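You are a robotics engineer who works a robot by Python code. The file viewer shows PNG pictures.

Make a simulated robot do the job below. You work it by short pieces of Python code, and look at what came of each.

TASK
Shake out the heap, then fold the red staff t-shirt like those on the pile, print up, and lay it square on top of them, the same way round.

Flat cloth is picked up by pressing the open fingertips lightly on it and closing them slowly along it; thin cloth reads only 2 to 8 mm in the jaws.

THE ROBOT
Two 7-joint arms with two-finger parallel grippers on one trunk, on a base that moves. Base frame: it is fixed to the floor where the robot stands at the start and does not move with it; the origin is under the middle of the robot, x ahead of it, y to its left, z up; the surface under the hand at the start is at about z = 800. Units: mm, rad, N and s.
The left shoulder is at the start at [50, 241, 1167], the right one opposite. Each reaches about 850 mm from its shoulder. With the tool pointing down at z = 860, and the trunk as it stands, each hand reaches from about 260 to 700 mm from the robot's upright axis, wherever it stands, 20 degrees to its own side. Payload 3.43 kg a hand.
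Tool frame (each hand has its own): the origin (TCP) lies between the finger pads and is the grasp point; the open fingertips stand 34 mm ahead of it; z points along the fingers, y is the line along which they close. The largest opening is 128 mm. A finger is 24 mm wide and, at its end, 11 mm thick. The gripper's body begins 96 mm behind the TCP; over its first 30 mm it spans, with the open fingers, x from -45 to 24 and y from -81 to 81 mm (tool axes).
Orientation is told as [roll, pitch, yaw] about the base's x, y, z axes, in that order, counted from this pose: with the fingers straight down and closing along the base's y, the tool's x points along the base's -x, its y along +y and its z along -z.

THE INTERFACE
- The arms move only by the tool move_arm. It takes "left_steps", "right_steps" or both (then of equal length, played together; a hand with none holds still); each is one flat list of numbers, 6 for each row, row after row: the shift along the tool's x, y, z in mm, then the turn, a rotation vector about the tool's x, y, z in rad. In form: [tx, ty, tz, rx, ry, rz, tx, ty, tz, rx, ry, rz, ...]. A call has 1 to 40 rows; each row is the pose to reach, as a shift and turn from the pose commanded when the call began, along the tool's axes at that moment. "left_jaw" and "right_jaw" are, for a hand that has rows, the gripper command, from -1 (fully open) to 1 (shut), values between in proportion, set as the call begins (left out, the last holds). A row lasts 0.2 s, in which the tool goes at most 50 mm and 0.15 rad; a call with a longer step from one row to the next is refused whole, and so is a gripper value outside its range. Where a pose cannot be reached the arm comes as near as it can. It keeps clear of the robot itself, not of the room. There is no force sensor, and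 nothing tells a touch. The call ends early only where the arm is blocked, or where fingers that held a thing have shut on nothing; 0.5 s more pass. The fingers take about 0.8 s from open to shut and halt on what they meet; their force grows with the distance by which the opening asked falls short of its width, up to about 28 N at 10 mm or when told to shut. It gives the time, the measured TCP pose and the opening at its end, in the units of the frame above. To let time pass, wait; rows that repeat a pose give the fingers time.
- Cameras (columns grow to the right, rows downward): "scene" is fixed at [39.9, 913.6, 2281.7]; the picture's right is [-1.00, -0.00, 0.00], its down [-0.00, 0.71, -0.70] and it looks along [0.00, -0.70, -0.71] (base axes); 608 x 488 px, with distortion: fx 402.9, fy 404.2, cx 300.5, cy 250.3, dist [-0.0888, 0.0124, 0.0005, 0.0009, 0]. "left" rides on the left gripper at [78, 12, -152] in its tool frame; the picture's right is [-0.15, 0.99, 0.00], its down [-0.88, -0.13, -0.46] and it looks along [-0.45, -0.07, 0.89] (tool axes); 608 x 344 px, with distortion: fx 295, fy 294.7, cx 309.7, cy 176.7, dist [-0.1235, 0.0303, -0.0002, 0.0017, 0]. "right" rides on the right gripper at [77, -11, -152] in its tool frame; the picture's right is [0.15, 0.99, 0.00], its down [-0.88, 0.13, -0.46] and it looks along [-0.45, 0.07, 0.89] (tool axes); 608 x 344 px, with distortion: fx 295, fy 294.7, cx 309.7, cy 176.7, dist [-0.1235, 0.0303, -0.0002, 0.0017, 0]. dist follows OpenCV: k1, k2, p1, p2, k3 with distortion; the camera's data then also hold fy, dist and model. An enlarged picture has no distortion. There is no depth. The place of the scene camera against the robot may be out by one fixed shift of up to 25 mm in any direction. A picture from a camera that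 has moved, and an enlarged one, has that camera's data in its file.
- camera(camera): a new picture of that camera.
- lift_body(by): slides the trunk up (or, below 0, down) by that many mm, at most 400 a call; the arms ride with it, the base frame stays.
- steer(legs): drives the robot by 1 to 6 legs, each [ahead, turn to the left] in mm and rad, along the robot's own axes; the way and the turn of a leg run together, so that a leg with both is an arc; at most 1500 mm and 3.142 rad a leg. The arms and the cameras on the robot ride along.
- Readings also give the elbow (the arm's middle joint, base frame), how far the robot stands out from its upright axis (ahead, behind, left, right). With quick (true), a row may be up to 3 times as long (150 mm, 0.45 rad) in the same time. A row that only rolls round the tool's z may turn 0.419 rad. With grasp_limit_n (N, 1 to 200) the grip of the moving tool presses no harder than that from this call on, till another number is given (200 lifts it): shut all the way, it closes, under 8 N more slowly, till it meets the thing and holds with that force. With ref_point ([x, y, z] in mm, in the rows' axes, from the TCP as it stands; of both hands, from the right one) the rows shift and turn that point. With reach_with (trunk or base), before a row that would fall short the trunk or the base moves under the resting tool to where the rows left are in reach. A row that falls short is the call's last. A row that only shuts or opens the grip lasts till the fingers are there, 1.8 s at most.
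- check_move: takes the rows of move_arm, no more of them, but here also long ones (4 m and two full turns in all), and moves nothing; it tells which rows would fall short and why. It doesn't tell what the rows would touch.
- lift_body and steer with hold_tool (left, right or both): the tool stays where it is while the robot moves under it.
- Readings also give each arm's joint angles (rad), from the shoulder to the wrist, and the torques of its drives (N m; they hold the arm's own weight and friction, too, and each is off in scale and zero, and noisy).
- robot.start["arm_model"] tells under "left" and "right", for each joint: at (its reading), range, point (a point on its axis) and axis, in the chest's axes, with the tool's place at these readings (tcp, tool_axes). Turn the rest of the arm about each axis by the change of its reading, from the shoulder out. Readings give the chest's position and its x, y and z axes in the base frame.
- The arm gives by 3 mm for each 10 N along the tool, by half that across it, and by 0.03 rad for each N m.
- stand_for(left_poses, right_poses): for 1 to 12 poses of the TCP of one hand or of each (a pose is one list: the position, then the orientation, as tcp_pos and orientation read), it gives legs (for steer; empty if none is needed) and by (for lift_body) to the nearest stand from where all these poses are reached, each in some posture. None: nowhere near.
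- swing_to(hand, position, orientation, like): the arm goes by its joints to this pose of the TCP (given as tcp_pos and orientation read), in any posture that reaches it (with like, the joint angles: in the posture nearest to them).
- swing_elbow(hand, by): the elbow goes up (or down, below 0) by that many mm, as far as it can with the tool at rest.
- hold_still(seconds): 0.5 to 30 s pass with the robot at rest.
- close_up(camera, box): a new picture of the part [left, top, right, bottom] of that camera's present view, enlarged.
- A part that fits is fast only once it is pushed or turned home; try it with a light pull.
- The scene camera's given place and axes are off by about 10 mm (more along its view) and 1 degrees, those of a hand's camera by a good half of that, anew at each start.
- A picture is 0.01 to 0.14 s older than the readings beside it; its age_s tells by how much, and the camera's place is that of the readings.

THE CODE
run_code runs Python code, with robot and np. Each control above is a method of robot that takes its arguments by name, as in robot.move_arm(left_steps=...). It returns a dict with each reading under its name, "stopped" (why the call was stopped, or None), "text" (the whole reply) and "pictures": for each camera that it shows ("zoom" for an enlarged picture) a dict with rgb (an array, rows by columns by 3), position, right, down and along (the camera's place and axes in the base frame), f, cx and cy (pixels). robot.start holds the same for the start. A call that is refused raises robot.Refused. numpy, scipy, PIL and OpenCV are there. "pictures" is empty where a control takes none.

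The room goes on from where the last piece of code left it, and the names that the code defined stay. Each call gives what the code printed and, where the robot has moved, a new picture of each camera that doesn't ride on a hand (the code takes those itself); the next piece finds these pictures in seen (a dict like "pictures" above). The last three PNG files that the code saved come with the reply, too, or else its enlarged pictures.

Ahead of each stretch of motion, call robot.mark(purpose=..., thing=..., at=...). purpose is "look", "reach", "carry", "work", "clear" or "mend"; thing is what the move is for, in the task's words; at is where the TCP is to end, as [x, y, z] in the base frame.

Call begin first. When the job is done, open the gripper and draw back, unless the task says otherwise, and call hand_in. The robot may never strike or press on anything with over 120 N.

Request:
begin()

```text
The code runs in /workdir/runs/start0.
t: 0.0
left_tcp_pos: [436.9, 307.2, 1066.9]
left_orientation: [-0.002, 0.0, 0.0]
left_grip_width: 128.1
left_joint angles: [-0.543, 2.34, 0.604, 1.778, 2.19, -1.372, 0.578]
left_joint torques: [8.69, 5.38, 4.77, -2.87, 0.02, 0.15, 0.04]
left_elbow: [180.0, 456.0, 1350.0]
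right_tcp_pos: [435.5, -67.1, 1067.8]
right_orientation: [0.002, 0.0, -0.002]
right_grip_width: 128.1
right_joint angles: [1.873, 0.403, -1.52, 1.646, -1.278, 1.714, -1.871]
right_joint torques: [14.23, 0.35, 7.28, -1.22, 0.2, -0.11, -0.05]
right_elbow: [329.0, -345.0, 1255.0]
trunk travel left (down, up): [-338.0, 63.0]
robot x, y, heading: [2.9, 1.2, 0.0]
stands out: [480.0, 280.0, 530.0, 400.0]
chest position: [-0.0, -0.0, 1167.1]
chest axes: [[1.0, 0.0, 0.0], [0.0, 1.0, 0.0], [0.0, 0.0, 1.0]]
at 0 s; pictures: scene
```

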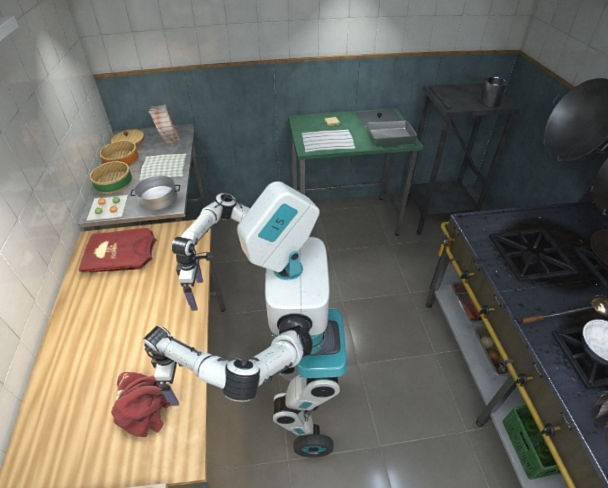

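```python
from PIL import Image
print({k:v for k,v in robot.start.items() if k not in('pictures','text')})
print({k:(v if k!='rgb' else v.shape) for k,v in robot.start['pictures']['scene'].items()})
r=robot.close_up(camera='scene',box=[60,205,180,300]); Image.fromarray(r['pictures']['zoom']['rgb']).save('z1.png')
print(r['text'])
print({k:(v if k!='rgb' else v.shape) for k,v in r['pictures']['zoom'].items()})
r=robot.close_up(camera='scene',box=[85,350,205,450]); Image.fromarray(r['pictures']['zoom']['rgb']).save('z2.png')
r=robot.close_up(camera='scene',box=[0,200,300,488]); Image.fromarray(r['pictures']['zoom']['rgb']).save('z3.png')
```

```text
{'stopped': None, 't': 0.0, 'left_tcp_pos': [436.9, 307.2, 1066.9], 'left_orientation': [-0.002, 0.0, 0.0], 'left_grip_width': 128.1, 'left_joint angles': [-0.543, 2.34, 0.604, 1.778, 2.19, -1.372, 0.578], 'left_joint torques': [8.69, 5.38, 4.77, -2.87, 0.02, 0.15, 0.04], 'left_elbow': [180.0, 456.0, 1350.0], 'right_tcp_pos': [435.5, -67.1, 1067.8], 'right_orientation': [0.002, 0.0, -0.002], 'right_grip_width': 128.1, 'right_joint angles': [1.873, 0.403, -1.52, 1.646, -1.278, 1.714, -1.871], 'right_joint torques': [14.23, 0.35, 7.28, -1.22, 0.2, -0.11, -0.05], 'right_elbow': [329.0, -345.0, 1255.0], 'trunk travel left (down, up)': [-338.0, 63.0], 'robot x, y, heading': [2.9, 1.2, 0.0], 'stands out': [480.0, 280.0, 530.0, 400.0], 'chest position': [-0.0, -0.0, 1167.1], 'chest axes': [[1.0, 0.0, 0.0], [0.0, 1.0, 0.0], [0.0, 0.0, 1.0]], 'arm_model': {'left': {'at': [-0.54192, 2.34014, 0.60458, 1.77901, 2.19004, -1.37183, 0.57701], 'range': [[-1.15192, 2.96706], [-0.40143, 2.56563], [-2.56563, 2.56563], [0.03491, 2.51327], [-2.86234, 2.86234], [-2.00713, 2.00713], [-3.00197, 3.00197]], 'point': [[50.0, 176.7, 0.0], [50.0, 241.1, 0.0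], [83.4, 308.0, 55.4], [179.6, 455.9, 183.3], [269.2, 416.9, 175.8], [436.8, 307.7, 135.8], [436.8, 307.6, 80.8]], 'axis': [[0.0, -1.0, 0.0], [0.8567, 0.0, -0.5158], [-0.3588, -0.7183, -0.596], [0.1821, 0.5724, -0.7995], [-0.8215, 0.5354, 0.1962], [-0.5457, -0.838, 0.0016], [-0.0003, 0.0021, 1.0]], 'slides': [False, False, False, False, False, False, False], 'tcp': [436.9, 307.2, -100.2], 'tool_axes': [[-1.0, 0.0002, -0.0003], [0.0002, 1.0, -0.0021], [0.0003, -0.0021, -1.0]]}, 'right': {'at': [1.87239, 0.40352, -1.52088, 1.64497, -1.27828, 1.71322, -1.87047], 'range': [[-1.15192, 2.96706], [-0.40143, 2.56563], [-2.56563, 2.56563], [0.03491, 2.51327], [-2.86234, 2.86234], [-2.00713, 2.00713], [-3.00197, 3.00197]], 'point': [[50.0, -176.8, 0.0], [50.0, -241.2, 0.0], [131.7, -277.7, 25.4], [329.4, -344.5, 88.0], [375.7, -260.3, 107.4], [435.6, -67.5, 136.7], [435.5, -67.4, 81.7]], 'axis': [[0.0, -1.0, 0.0], [0.2971, 0.0, -0.9548], [0.8781, -0.3927, 0.2732], [-0.3154, -0.0458, 0.9478], [0.2936, 0.9451, 0.1434], [-0.955, 0.2966, 0.0008], [-0.0003, 0.0017, -1.0]], 'slides': [False, False, False, False, False, False, False], 'tcp': [435.5, -67.0, -99.3], 'tool_axes': [[-1.0, 0.0014, 0.0003], [0.0014, 1.0, 0.0017], [-0.0003, 0.0017, -1.0]]}}}
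{'position': array([  39.9,  913.6, 2281.7]), 'right': array([-1.e+00, -6.e-04,  0.e+00]), 'down': array([-4.000e-04,  7.094e-01, -7.048e-01]), 'along': array([ 4.000e-04, -7.048e-01, -7.094e-01]), 'f': 402.9, 'cx': 300.5, 'cy': 250.3, 'fy': 404.2, 'dist': array([-0.0888,  0.0124,  0.0005,  0.0009,  0.    ]), 'model': 'radial', 'age_s': 0.024, 'rgb': (488, 608, 3)}
4.76 times; it has an f, cx and cy of its own
{'position': array([  39.9,  913.6, 2281.7]), 'right': array([-1.e+00, -6.e-04,  0.e+00]), 'down': array([-4.000e-04,  7.094e-01, -7.048e-01]), 'along': array([ 4.000e-04, -7.048e-01, -7.094e-01]), 'f': 1919.2, 'cx': 1187.1, 'cy': 232.8, 'age_s': 0.024, 'rgb': (486, 608, 3)}
at 0 s; pictures: z1.png, z2.png, z3.png
```

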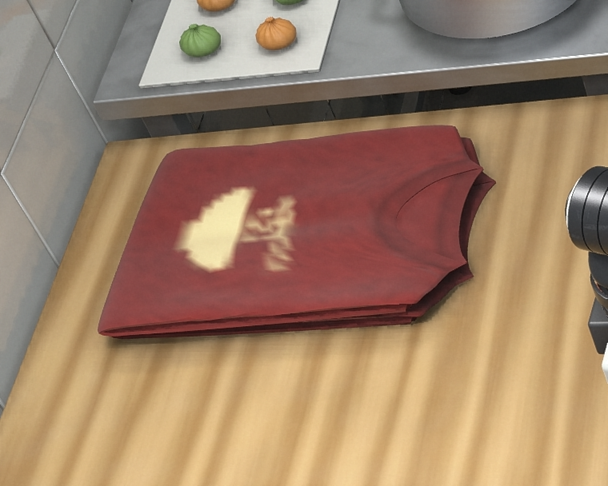

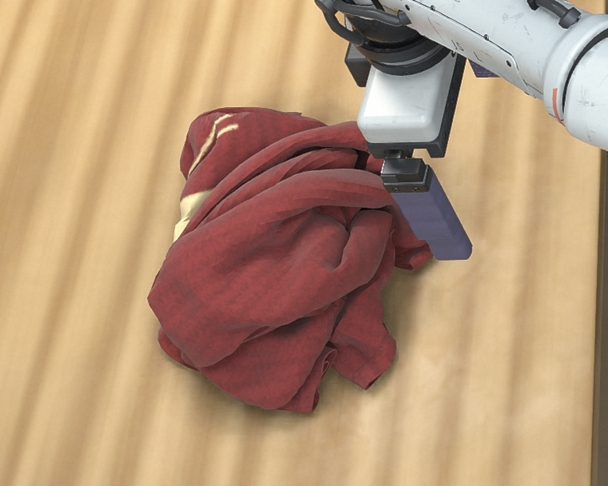

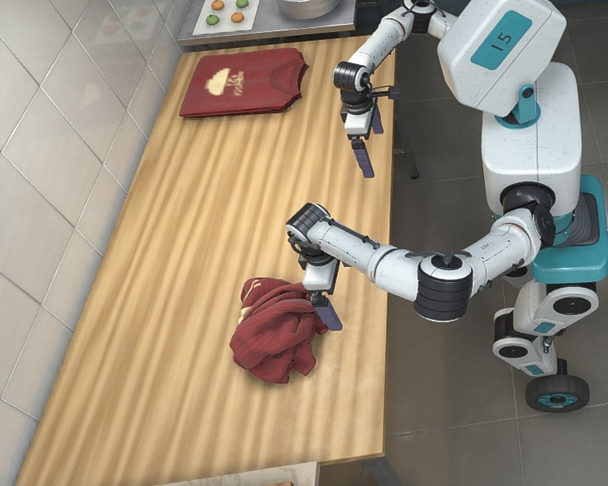

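```python
for c in ('left','right'):
    r=robot.camera(camera=c); p=r['pictures'][c]; Image.fromarray(p['rgb']).resize((1216,688),Image.LANCZOS).save(c+'.png')
    print({k:(v if k!='rgb' else v.shape) for k,v in p.items()})
```

```text
{'position': array([ 359.6,  318.8, 1218.9]), 'right': array([ 1.472e-01,  9.891e-01, -3.000e-04]), 'down': array([ 0.8799, -0.1309,  0.4568]), 'along': array([ 0.4518, -0.0675, -0.8896]), 'f': 295.0, 'cx': 309.7, 'cy': 176.7, 'fy': 294.7, 'dist': array([-0.1235,  0.0303, -0.0002,  0.0017,  0.    ]), 'model': 'radial', 'age_s': 0.042, 'rgb': (344, 608, 3)}
{'position': array([ 357.5,  -77.7, 1219.8]), 'right': array([-0.1444,  0.9895,  0.0033]), 'down': array([0.8805, 0.127 , 0.4569]), 'along': array([ 0.4516,  0.0689, -0.8895]), 'f': 295.0, 'cx': 309.7, 'cy': 176.7, 'fy': 294.7, 'dist': array([-0.1235,  0.0303, -0.0002,  0.0017,  0.    ]), 'model': 'radial', 'age_s': 0.043, 'rgb': (344, 608, 3)}
at 0 s; pictures: left.png, right.png
```

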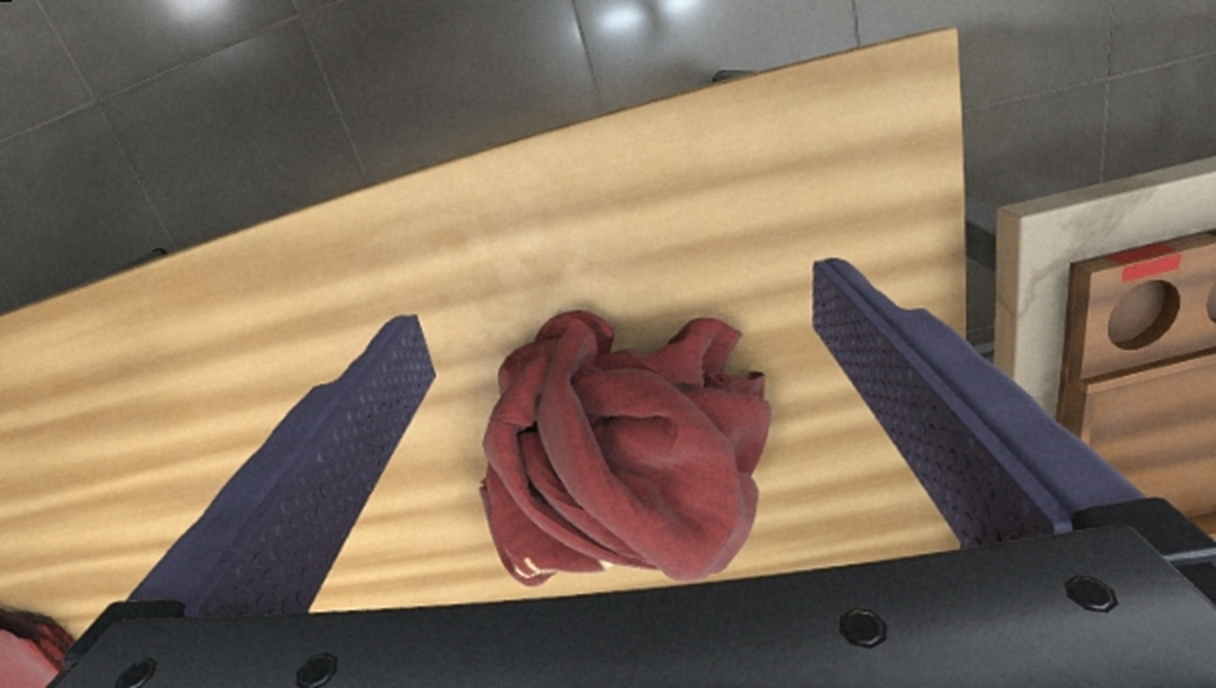

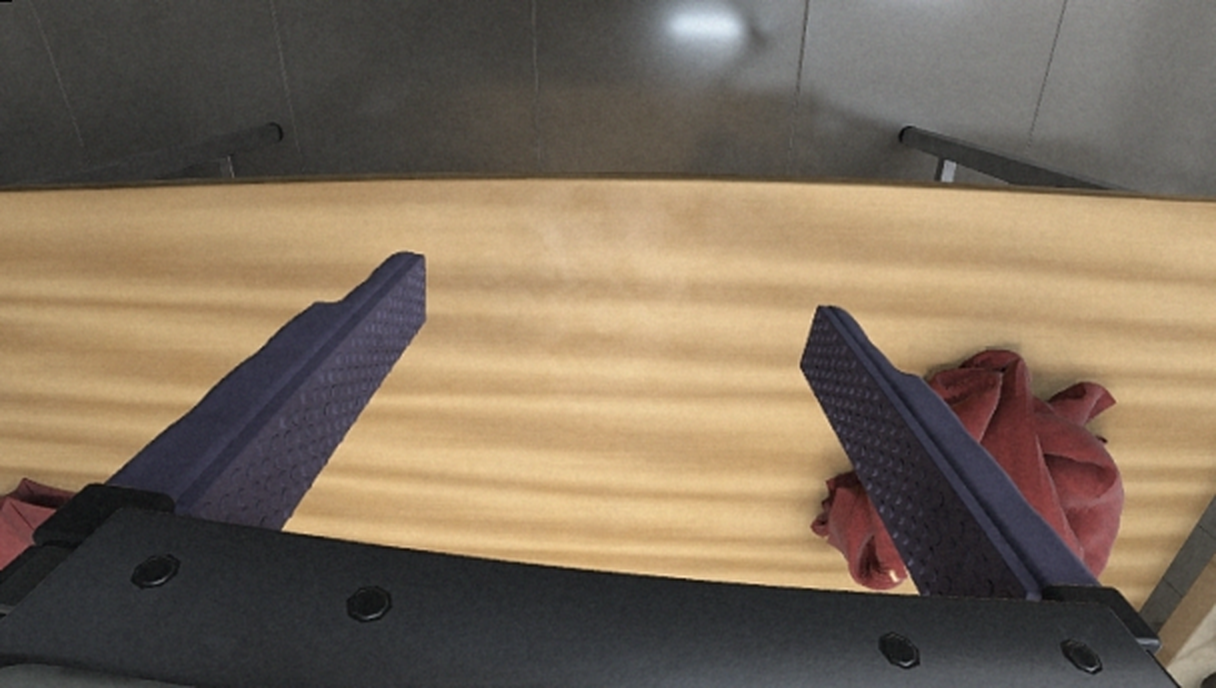

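```python
import cv2, time
from PIL import Image, ImageDraw
from scipy.spatial.transform import Rotation as Rot, Slerp
np.set_printoptions(precision=1,suppress=True)
def Kd(p):
    K=np.array([[p['f'],0,p['cx']],[0,p.get('fy',p['f']),p['cy']],[0,0,1.]])
    d=np.array(p.get('dist',np.zeros(5)),float)
    return K,d
def camR(p): return np.array([p['right'],p['down'],p['along']],float)
def proj(p,P):
    P=np.asarray(P,float); sh=P.shape[:-1]; P=P.reshape(-1,3)
    c=(P-p['position'])@camR(p).T
    K,d=Kd(p); z=np.where(c[:,2]>1,c[:,2],np.nan)
    x=c[:,0]/z;y=c[:,1]/z;r2=x*x+y*y
    k=1+d[0]*r2+d[1]*r2*r2+d[4]*r2**3
    xd=x*k+2*d[2]*x*y+d[3]*(r2+2*x*x); yd=y*k+d[2]*(r2+2*y*y)+2*d[3]*x*y
    return np.stack([K[0,0]*xd+K[0,2],K[1,1]*yd+K[1,2]],-1).reshape(sh+(2,))
def ray(p,uv):
    K,d=Kd(p)
    n=cv2.undistortPointsIter(np.array(uv,float).reshape(1,1,2),K,d,None,None,(3,50,1e-9)).ravel()
    v=np.array([n[0],n[1],1])@camR(p); return v/np.linalg.norm(v)
def onz(p,uv,z=800):
    v=ray(p,uv); o=np.array(p['position']); return o+v*(z-o[2])/v[2]
def tri(*obs):
    A=np.zeros((3,3));b=np.zeros(3)
    for p,uv in obs:
        v=ray(p,uv);M=np.eye(3)-np.outer(v,v);A+=M;b+=M@p['position']
    X=np.linalg.solve(A,b)
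    return X,[round(float(np.linalg.norm(np.cross(X-p['position'],ray(p,uv)))),1) for p,uv in obs]
def top(p,xr=(250,1000),yr=(-800,700),z=800,s=0.8,grid=100,name=None):
    # x up, y left
    H=int((xr[1]-xr[0])*s);W=int((yr[1]-yr[0])*s)
    X=xr[1]-(np.arange(H)+.5)/s;Y=yr[1]-(np.arange(W)+.5)/s
    P=np.stack([np.repeat(X[:,None],W,1),np.repeat(Y[None],H,0),np.full((H,W),z)],-1)
    uv=np.nan_to_num(proj(p,P),nan=-10).astype(np.float32)
    im=cv2.remap(p['rgb'],uv[...,0],uv[...,1],cv2.INTER_CUBIC)
    if grid:
        ov=im.copy()
        for x in range(int(np.ceil(xr[0]/grid)*grid),int(xr[1])+1,grid):
            r=int((xr[1]-x)*s);cv2.line(ov,(0,r),(W,r),(0,255,255),1)
        for y in range(int(np.ceil(yr[0]/grid)*grid),int(yr[1])+1,grid):
            c=int((yr[1]-y)*s);cv2.line(ov,(c,0),(c,H),(0,255,255),1)
        im=cv2.addWeighted(ov,.35,im,.65,0)
        for x in range(int(np.ceil(xr[0]/grid)*grid),int(xr[1])+1,grid):
            r=int((xr[1]-x)*s);cv2.putText(im,str(x),(2,r-2),0,.4,(0,0,255),1)
        for y in range(int(np.ceil(yr[0]/grid)*grid),int(yr[1])+1,grid):
            c=int((yr[1]-y)*s);cv2.putText(im,str(y),(c+2,H-4),0,.4,(0,0,255),1)
    if name: Image.fromarray(im).save(name)
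    return im
def zoom(cam,box,name=None,up=1):
    p=robot.close_up(camera=cam,box=[int(b) for b in box])['pictures']['zoom']
    if name:
        im=Image.fromarray(p['rgb'])
        if up!=1: im=im.resize((int(im.width*up),int(im.height*up)),Image.LANCZOS)
        im.save(name)
    return p
def cam(c,name=None,up=2):
    p=robot.camera(camera=c)['pictures'][c]
    if name:
        im=Image.fromarray(p['rgb']); im.resize((int(im.width*up),int(im.height*up)),Image.LANCZOS).save(name)
    return p
S0=robot.start['pictures']['scene']
pz=zoom('scene',[0,200,300,488]); top(pz,name='top.png')
pp=zoom('scene',[70,215,170,285],'pile.png',2); top(pp,xr=(450,950),yr=(-750,-300),z=825,s=2,grid=50,name='piletop.png')
L0=cam('left');R0=cam('right')
for uv in [(478,14),(482,160),(0,157),(250,75)]: print(onz(L0,uv))
for uv in [(0,96),(300,88),(600,99)]: print(onz(R0,uv))
```

```text
[366.4 541.3 800. ]
[583.2 566.1 800. ]
[ 454.6 -242.9  800. ]
[404.  228.7 800. ]
[ 499.5 -546.6  800. ]
[434.4 -78.9 800. ]
[371.5 381.9 800. ]
at 0 s; pictures: top.png, pile.png, piletop.png
```

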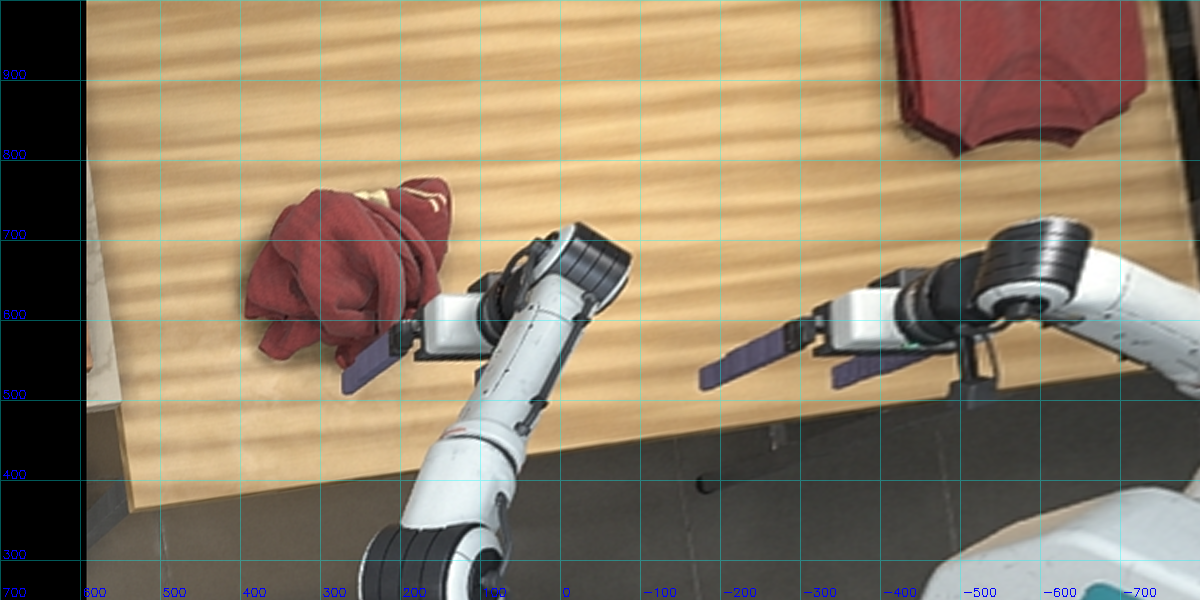

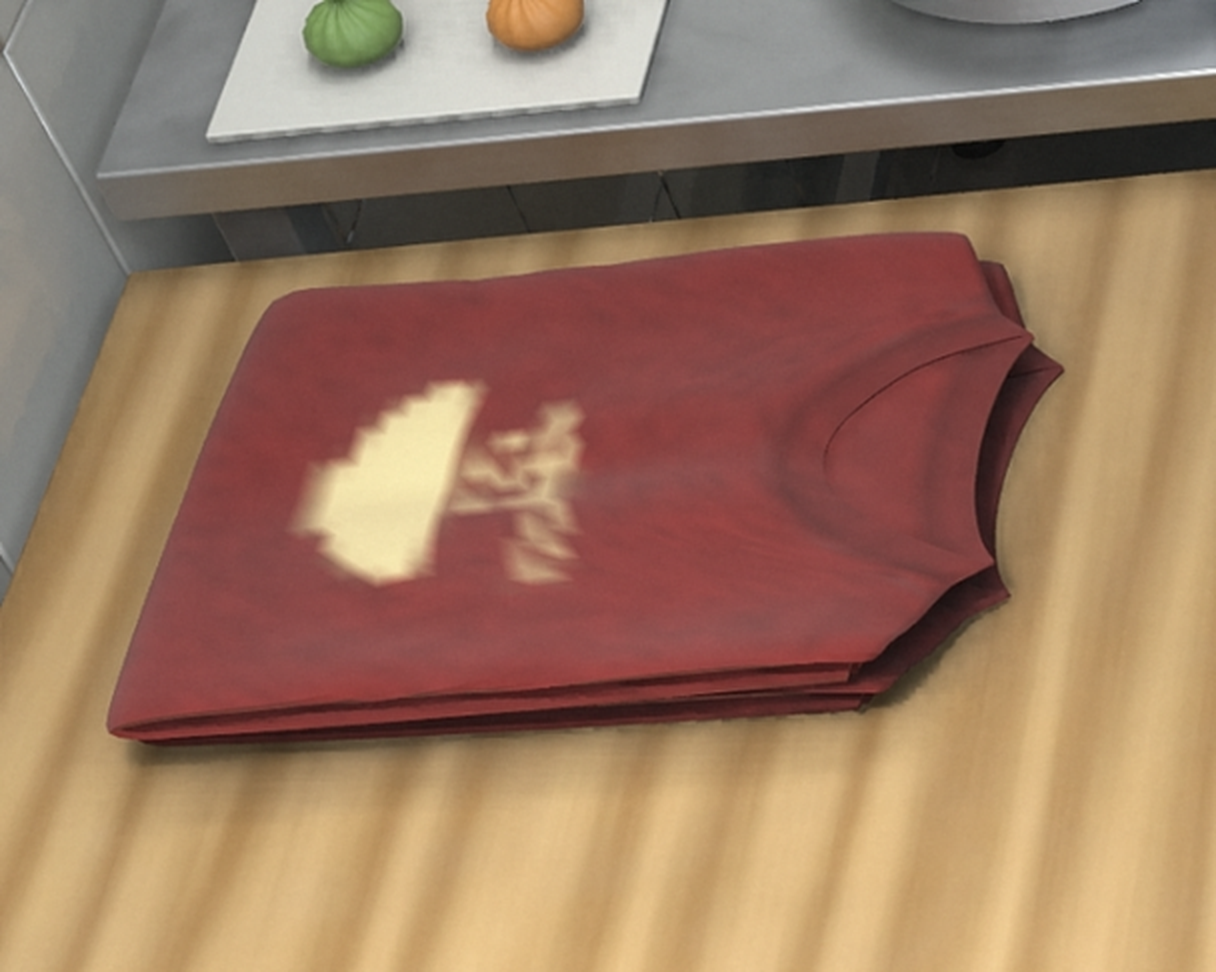

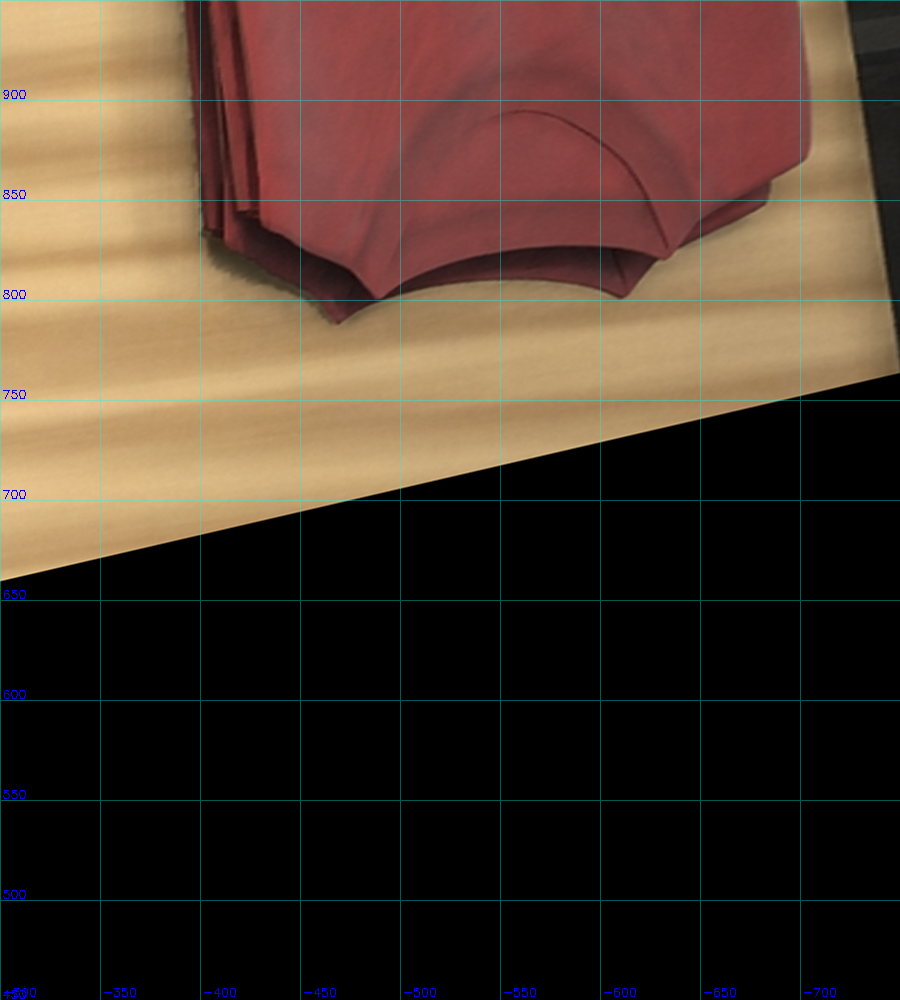

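```python
top(pz,xr=(300,1350),yr=(-850,700),s=0.8,name='top.png')
top(pp,xr=(750,1250),yr=(-780,-300),z=825,s=2,grid=50,name='piletop.png')
zoom('scene',[75,245,135,285],'pile2.png',2)
```

```text
at 0 s; pictures: top.png, piletop.png, pile2.png
```

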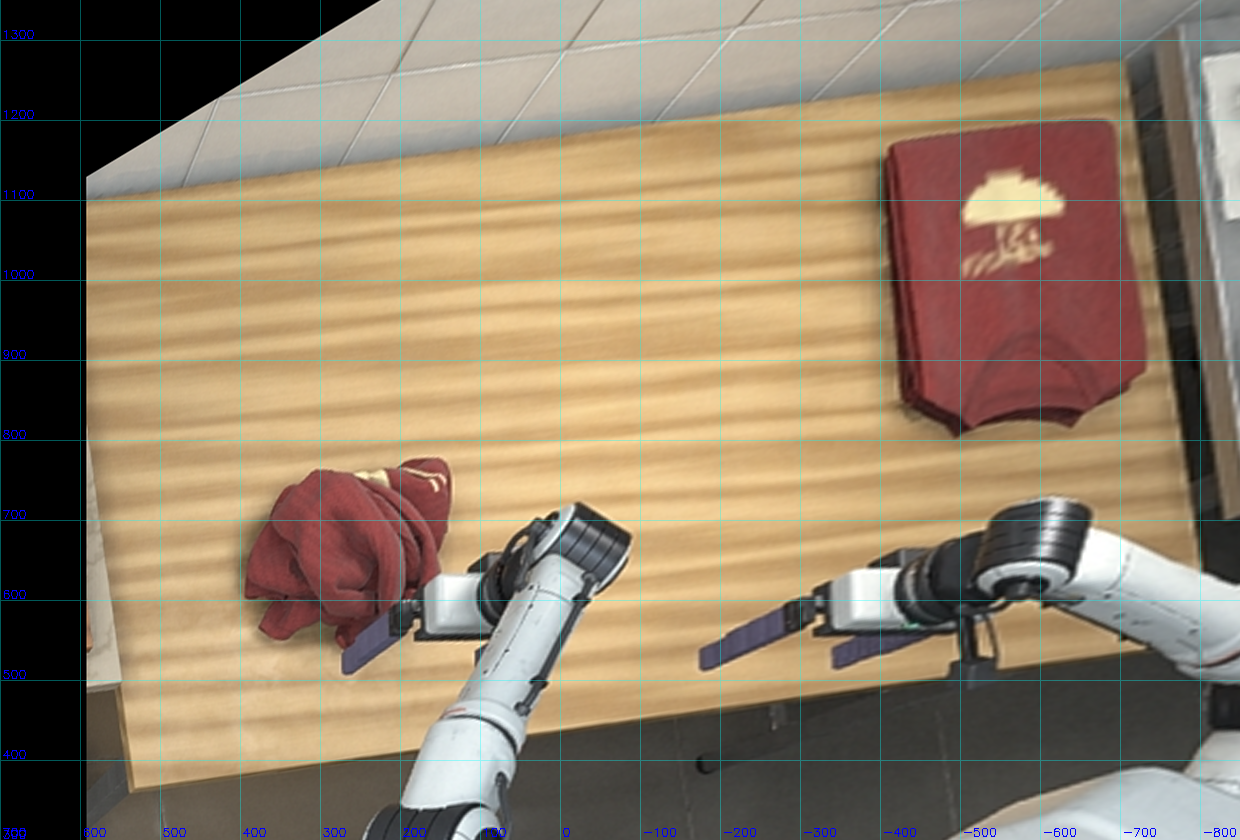

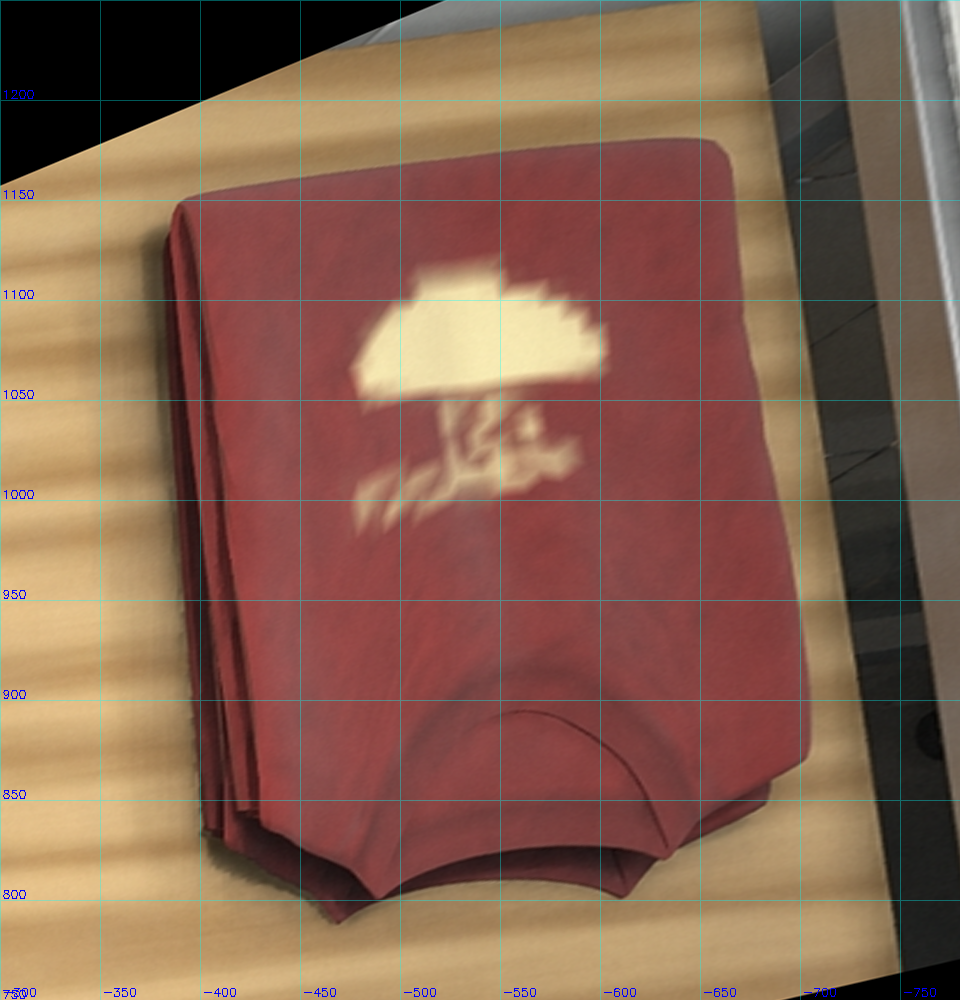

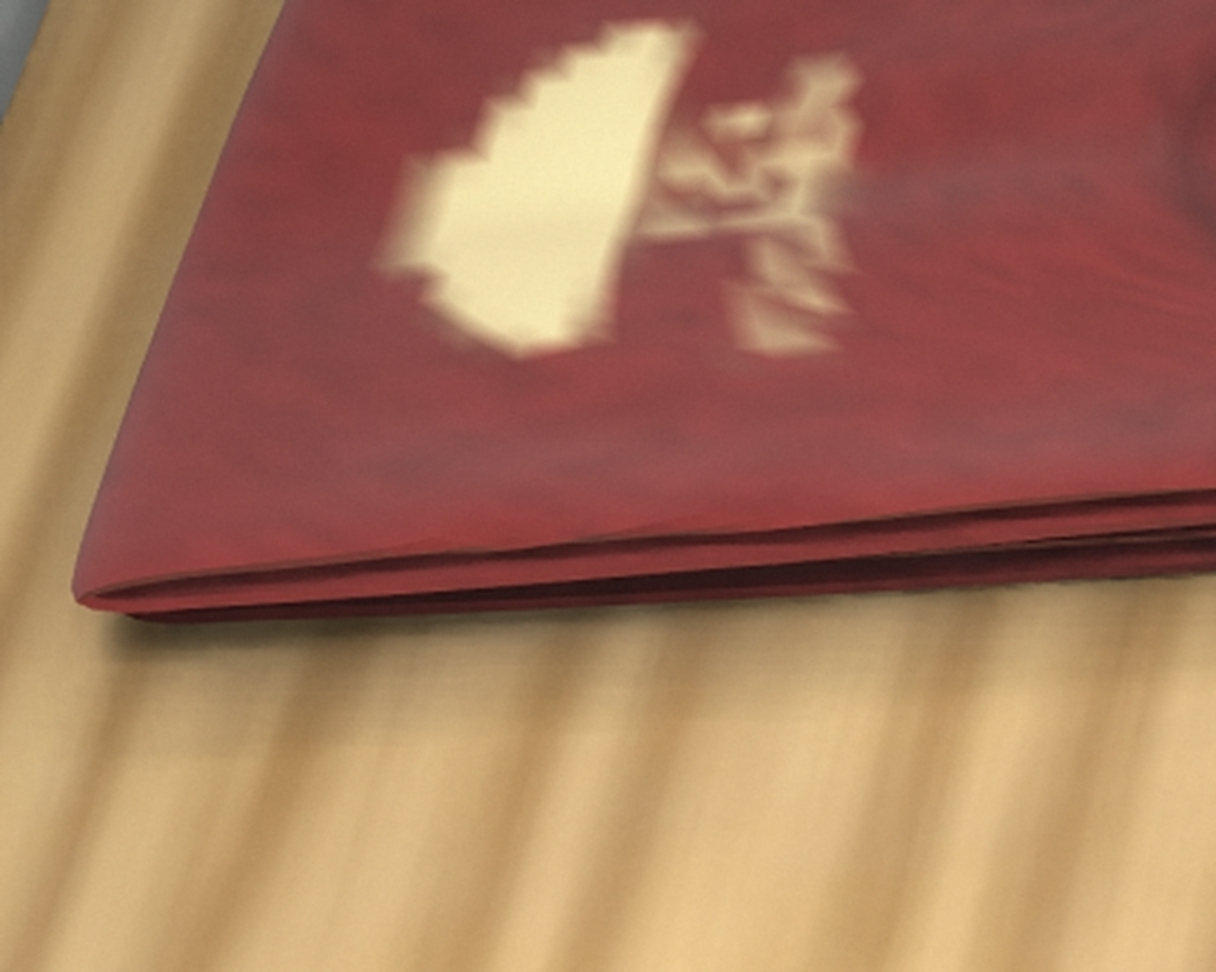

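```python
hL=zoom('left',[220,145,400,305],'h1.png',2.2)
hS=zoom('scene',[100,365,185,445],'h2.png',2)
zoom('scene',[200,290,400,488],'rob.png',1.6)
```

```text
at 0 s; pictures: h1.png, h2.png, rob.png
```

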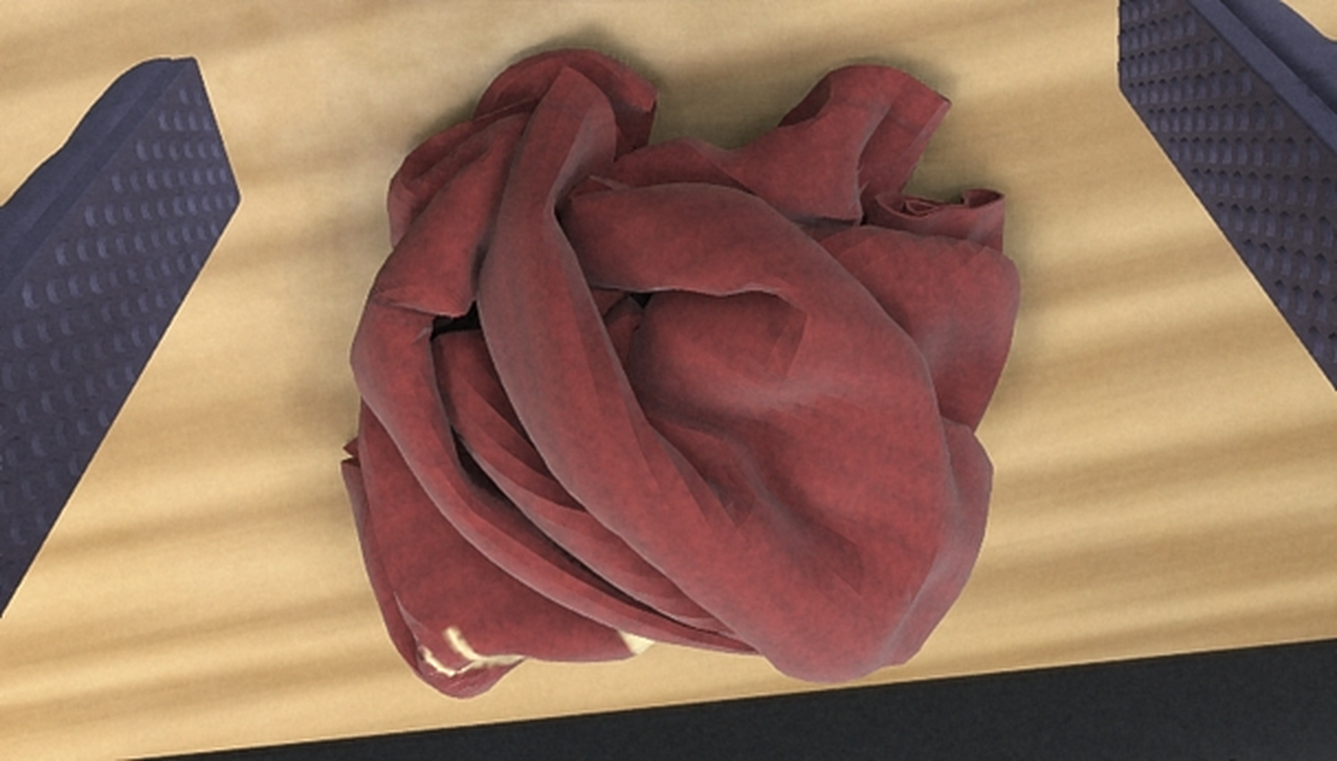

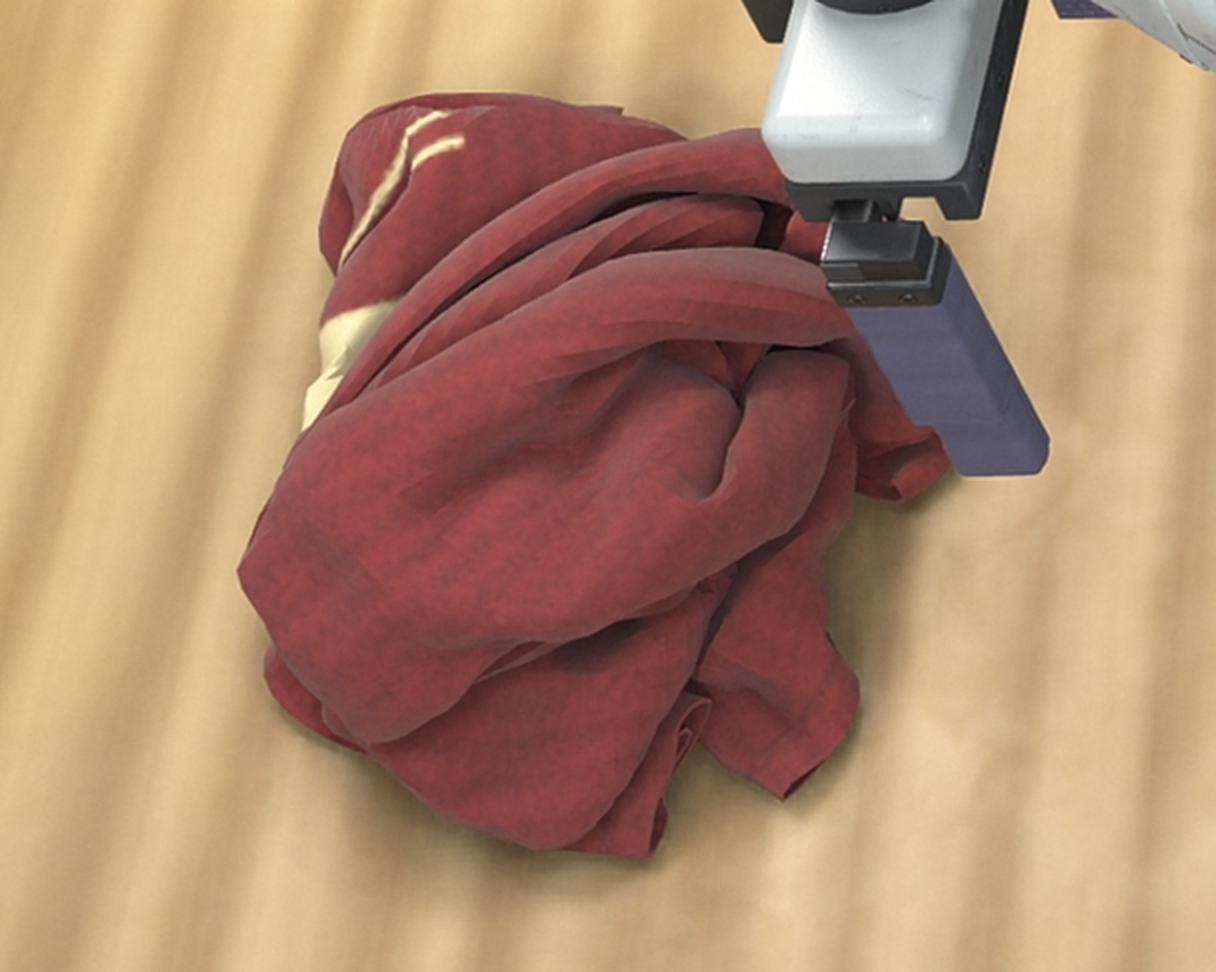

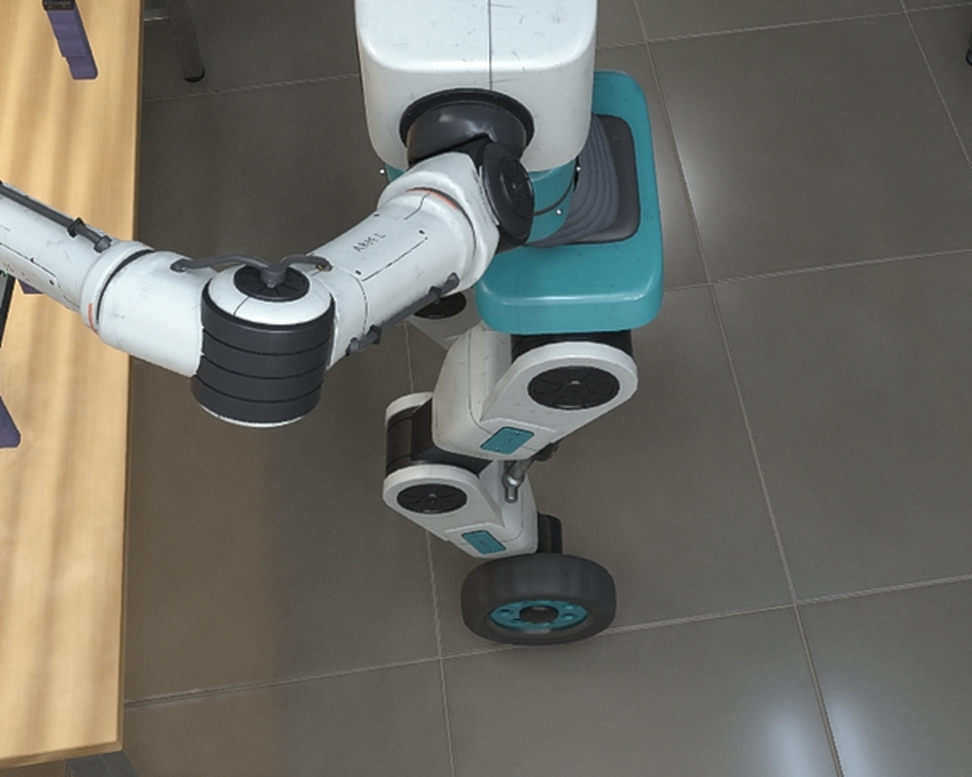

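```python
a=zoom('left',[325,148,395,208],'h1.png',2.5)
b=zoom('scene',[135,405,170,440],'h2.png',2)
c=zoom('right',[395,165,575,300],'h3.png',2.2)
```

```text
at 0 s; pictures: h1.png, h2.png, h3.png
```

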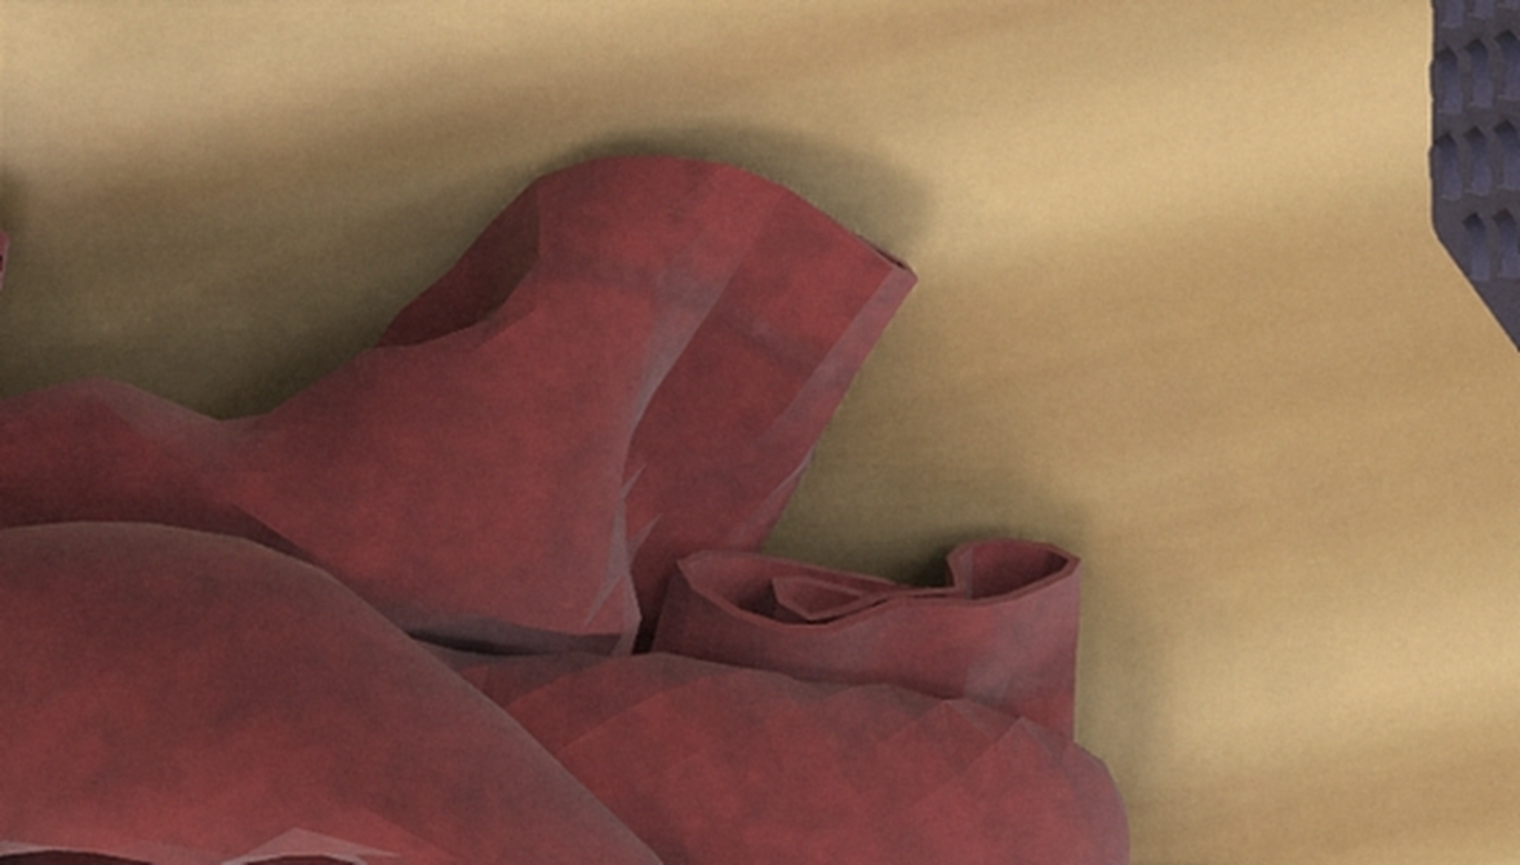

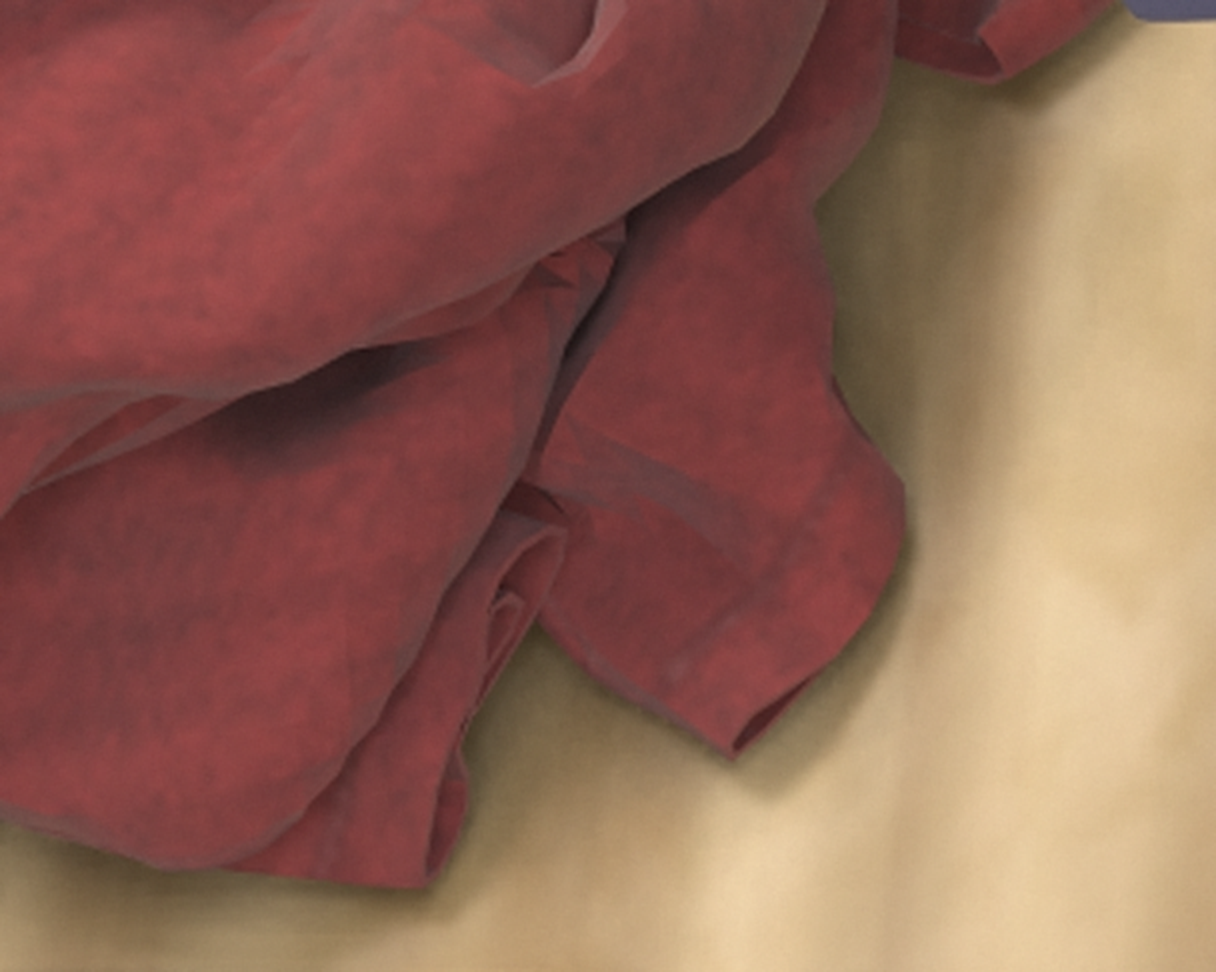

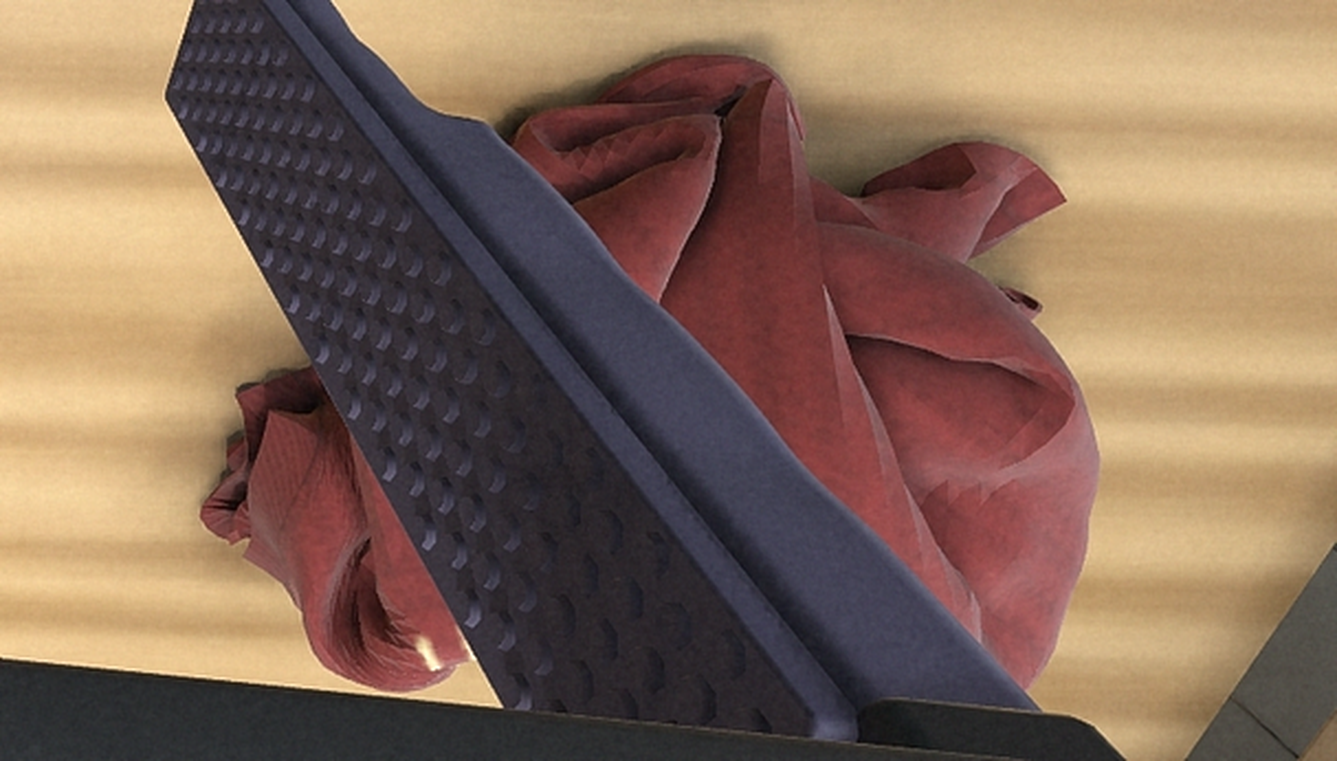

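```python
c2=zoom('right',[398,228,468,298],'h1.png',2.5)
a2=zoom('left',[225,225,290,298],'h2.png',2.5)
b2=zoom('scene',[112,365,152,395],'h3.png',2)
print(tri((a,(916/2.5,278/2.5)),(b,(735/2,757/2)),(c,(1066/2.2,202/2.2))))
print(tri((a,(916/2.5,278/2.5)),(c,(1066/2.2,202/2.2))))
print(tri((a,(1080/2.5,560/2.5)),(b,(427/2,885/2))))
```

```text
(array([553.3, 384.8, 823.1]), [5.7, 3.1, 6.9])
(array([549.2, 380.2, 829.1]), [5.5, 5.5])
(array([598.3, 399.6, 814. ]), [1.8, 1.8])
at 0 s; pictures: h1.png, h2.png, h3.png
```

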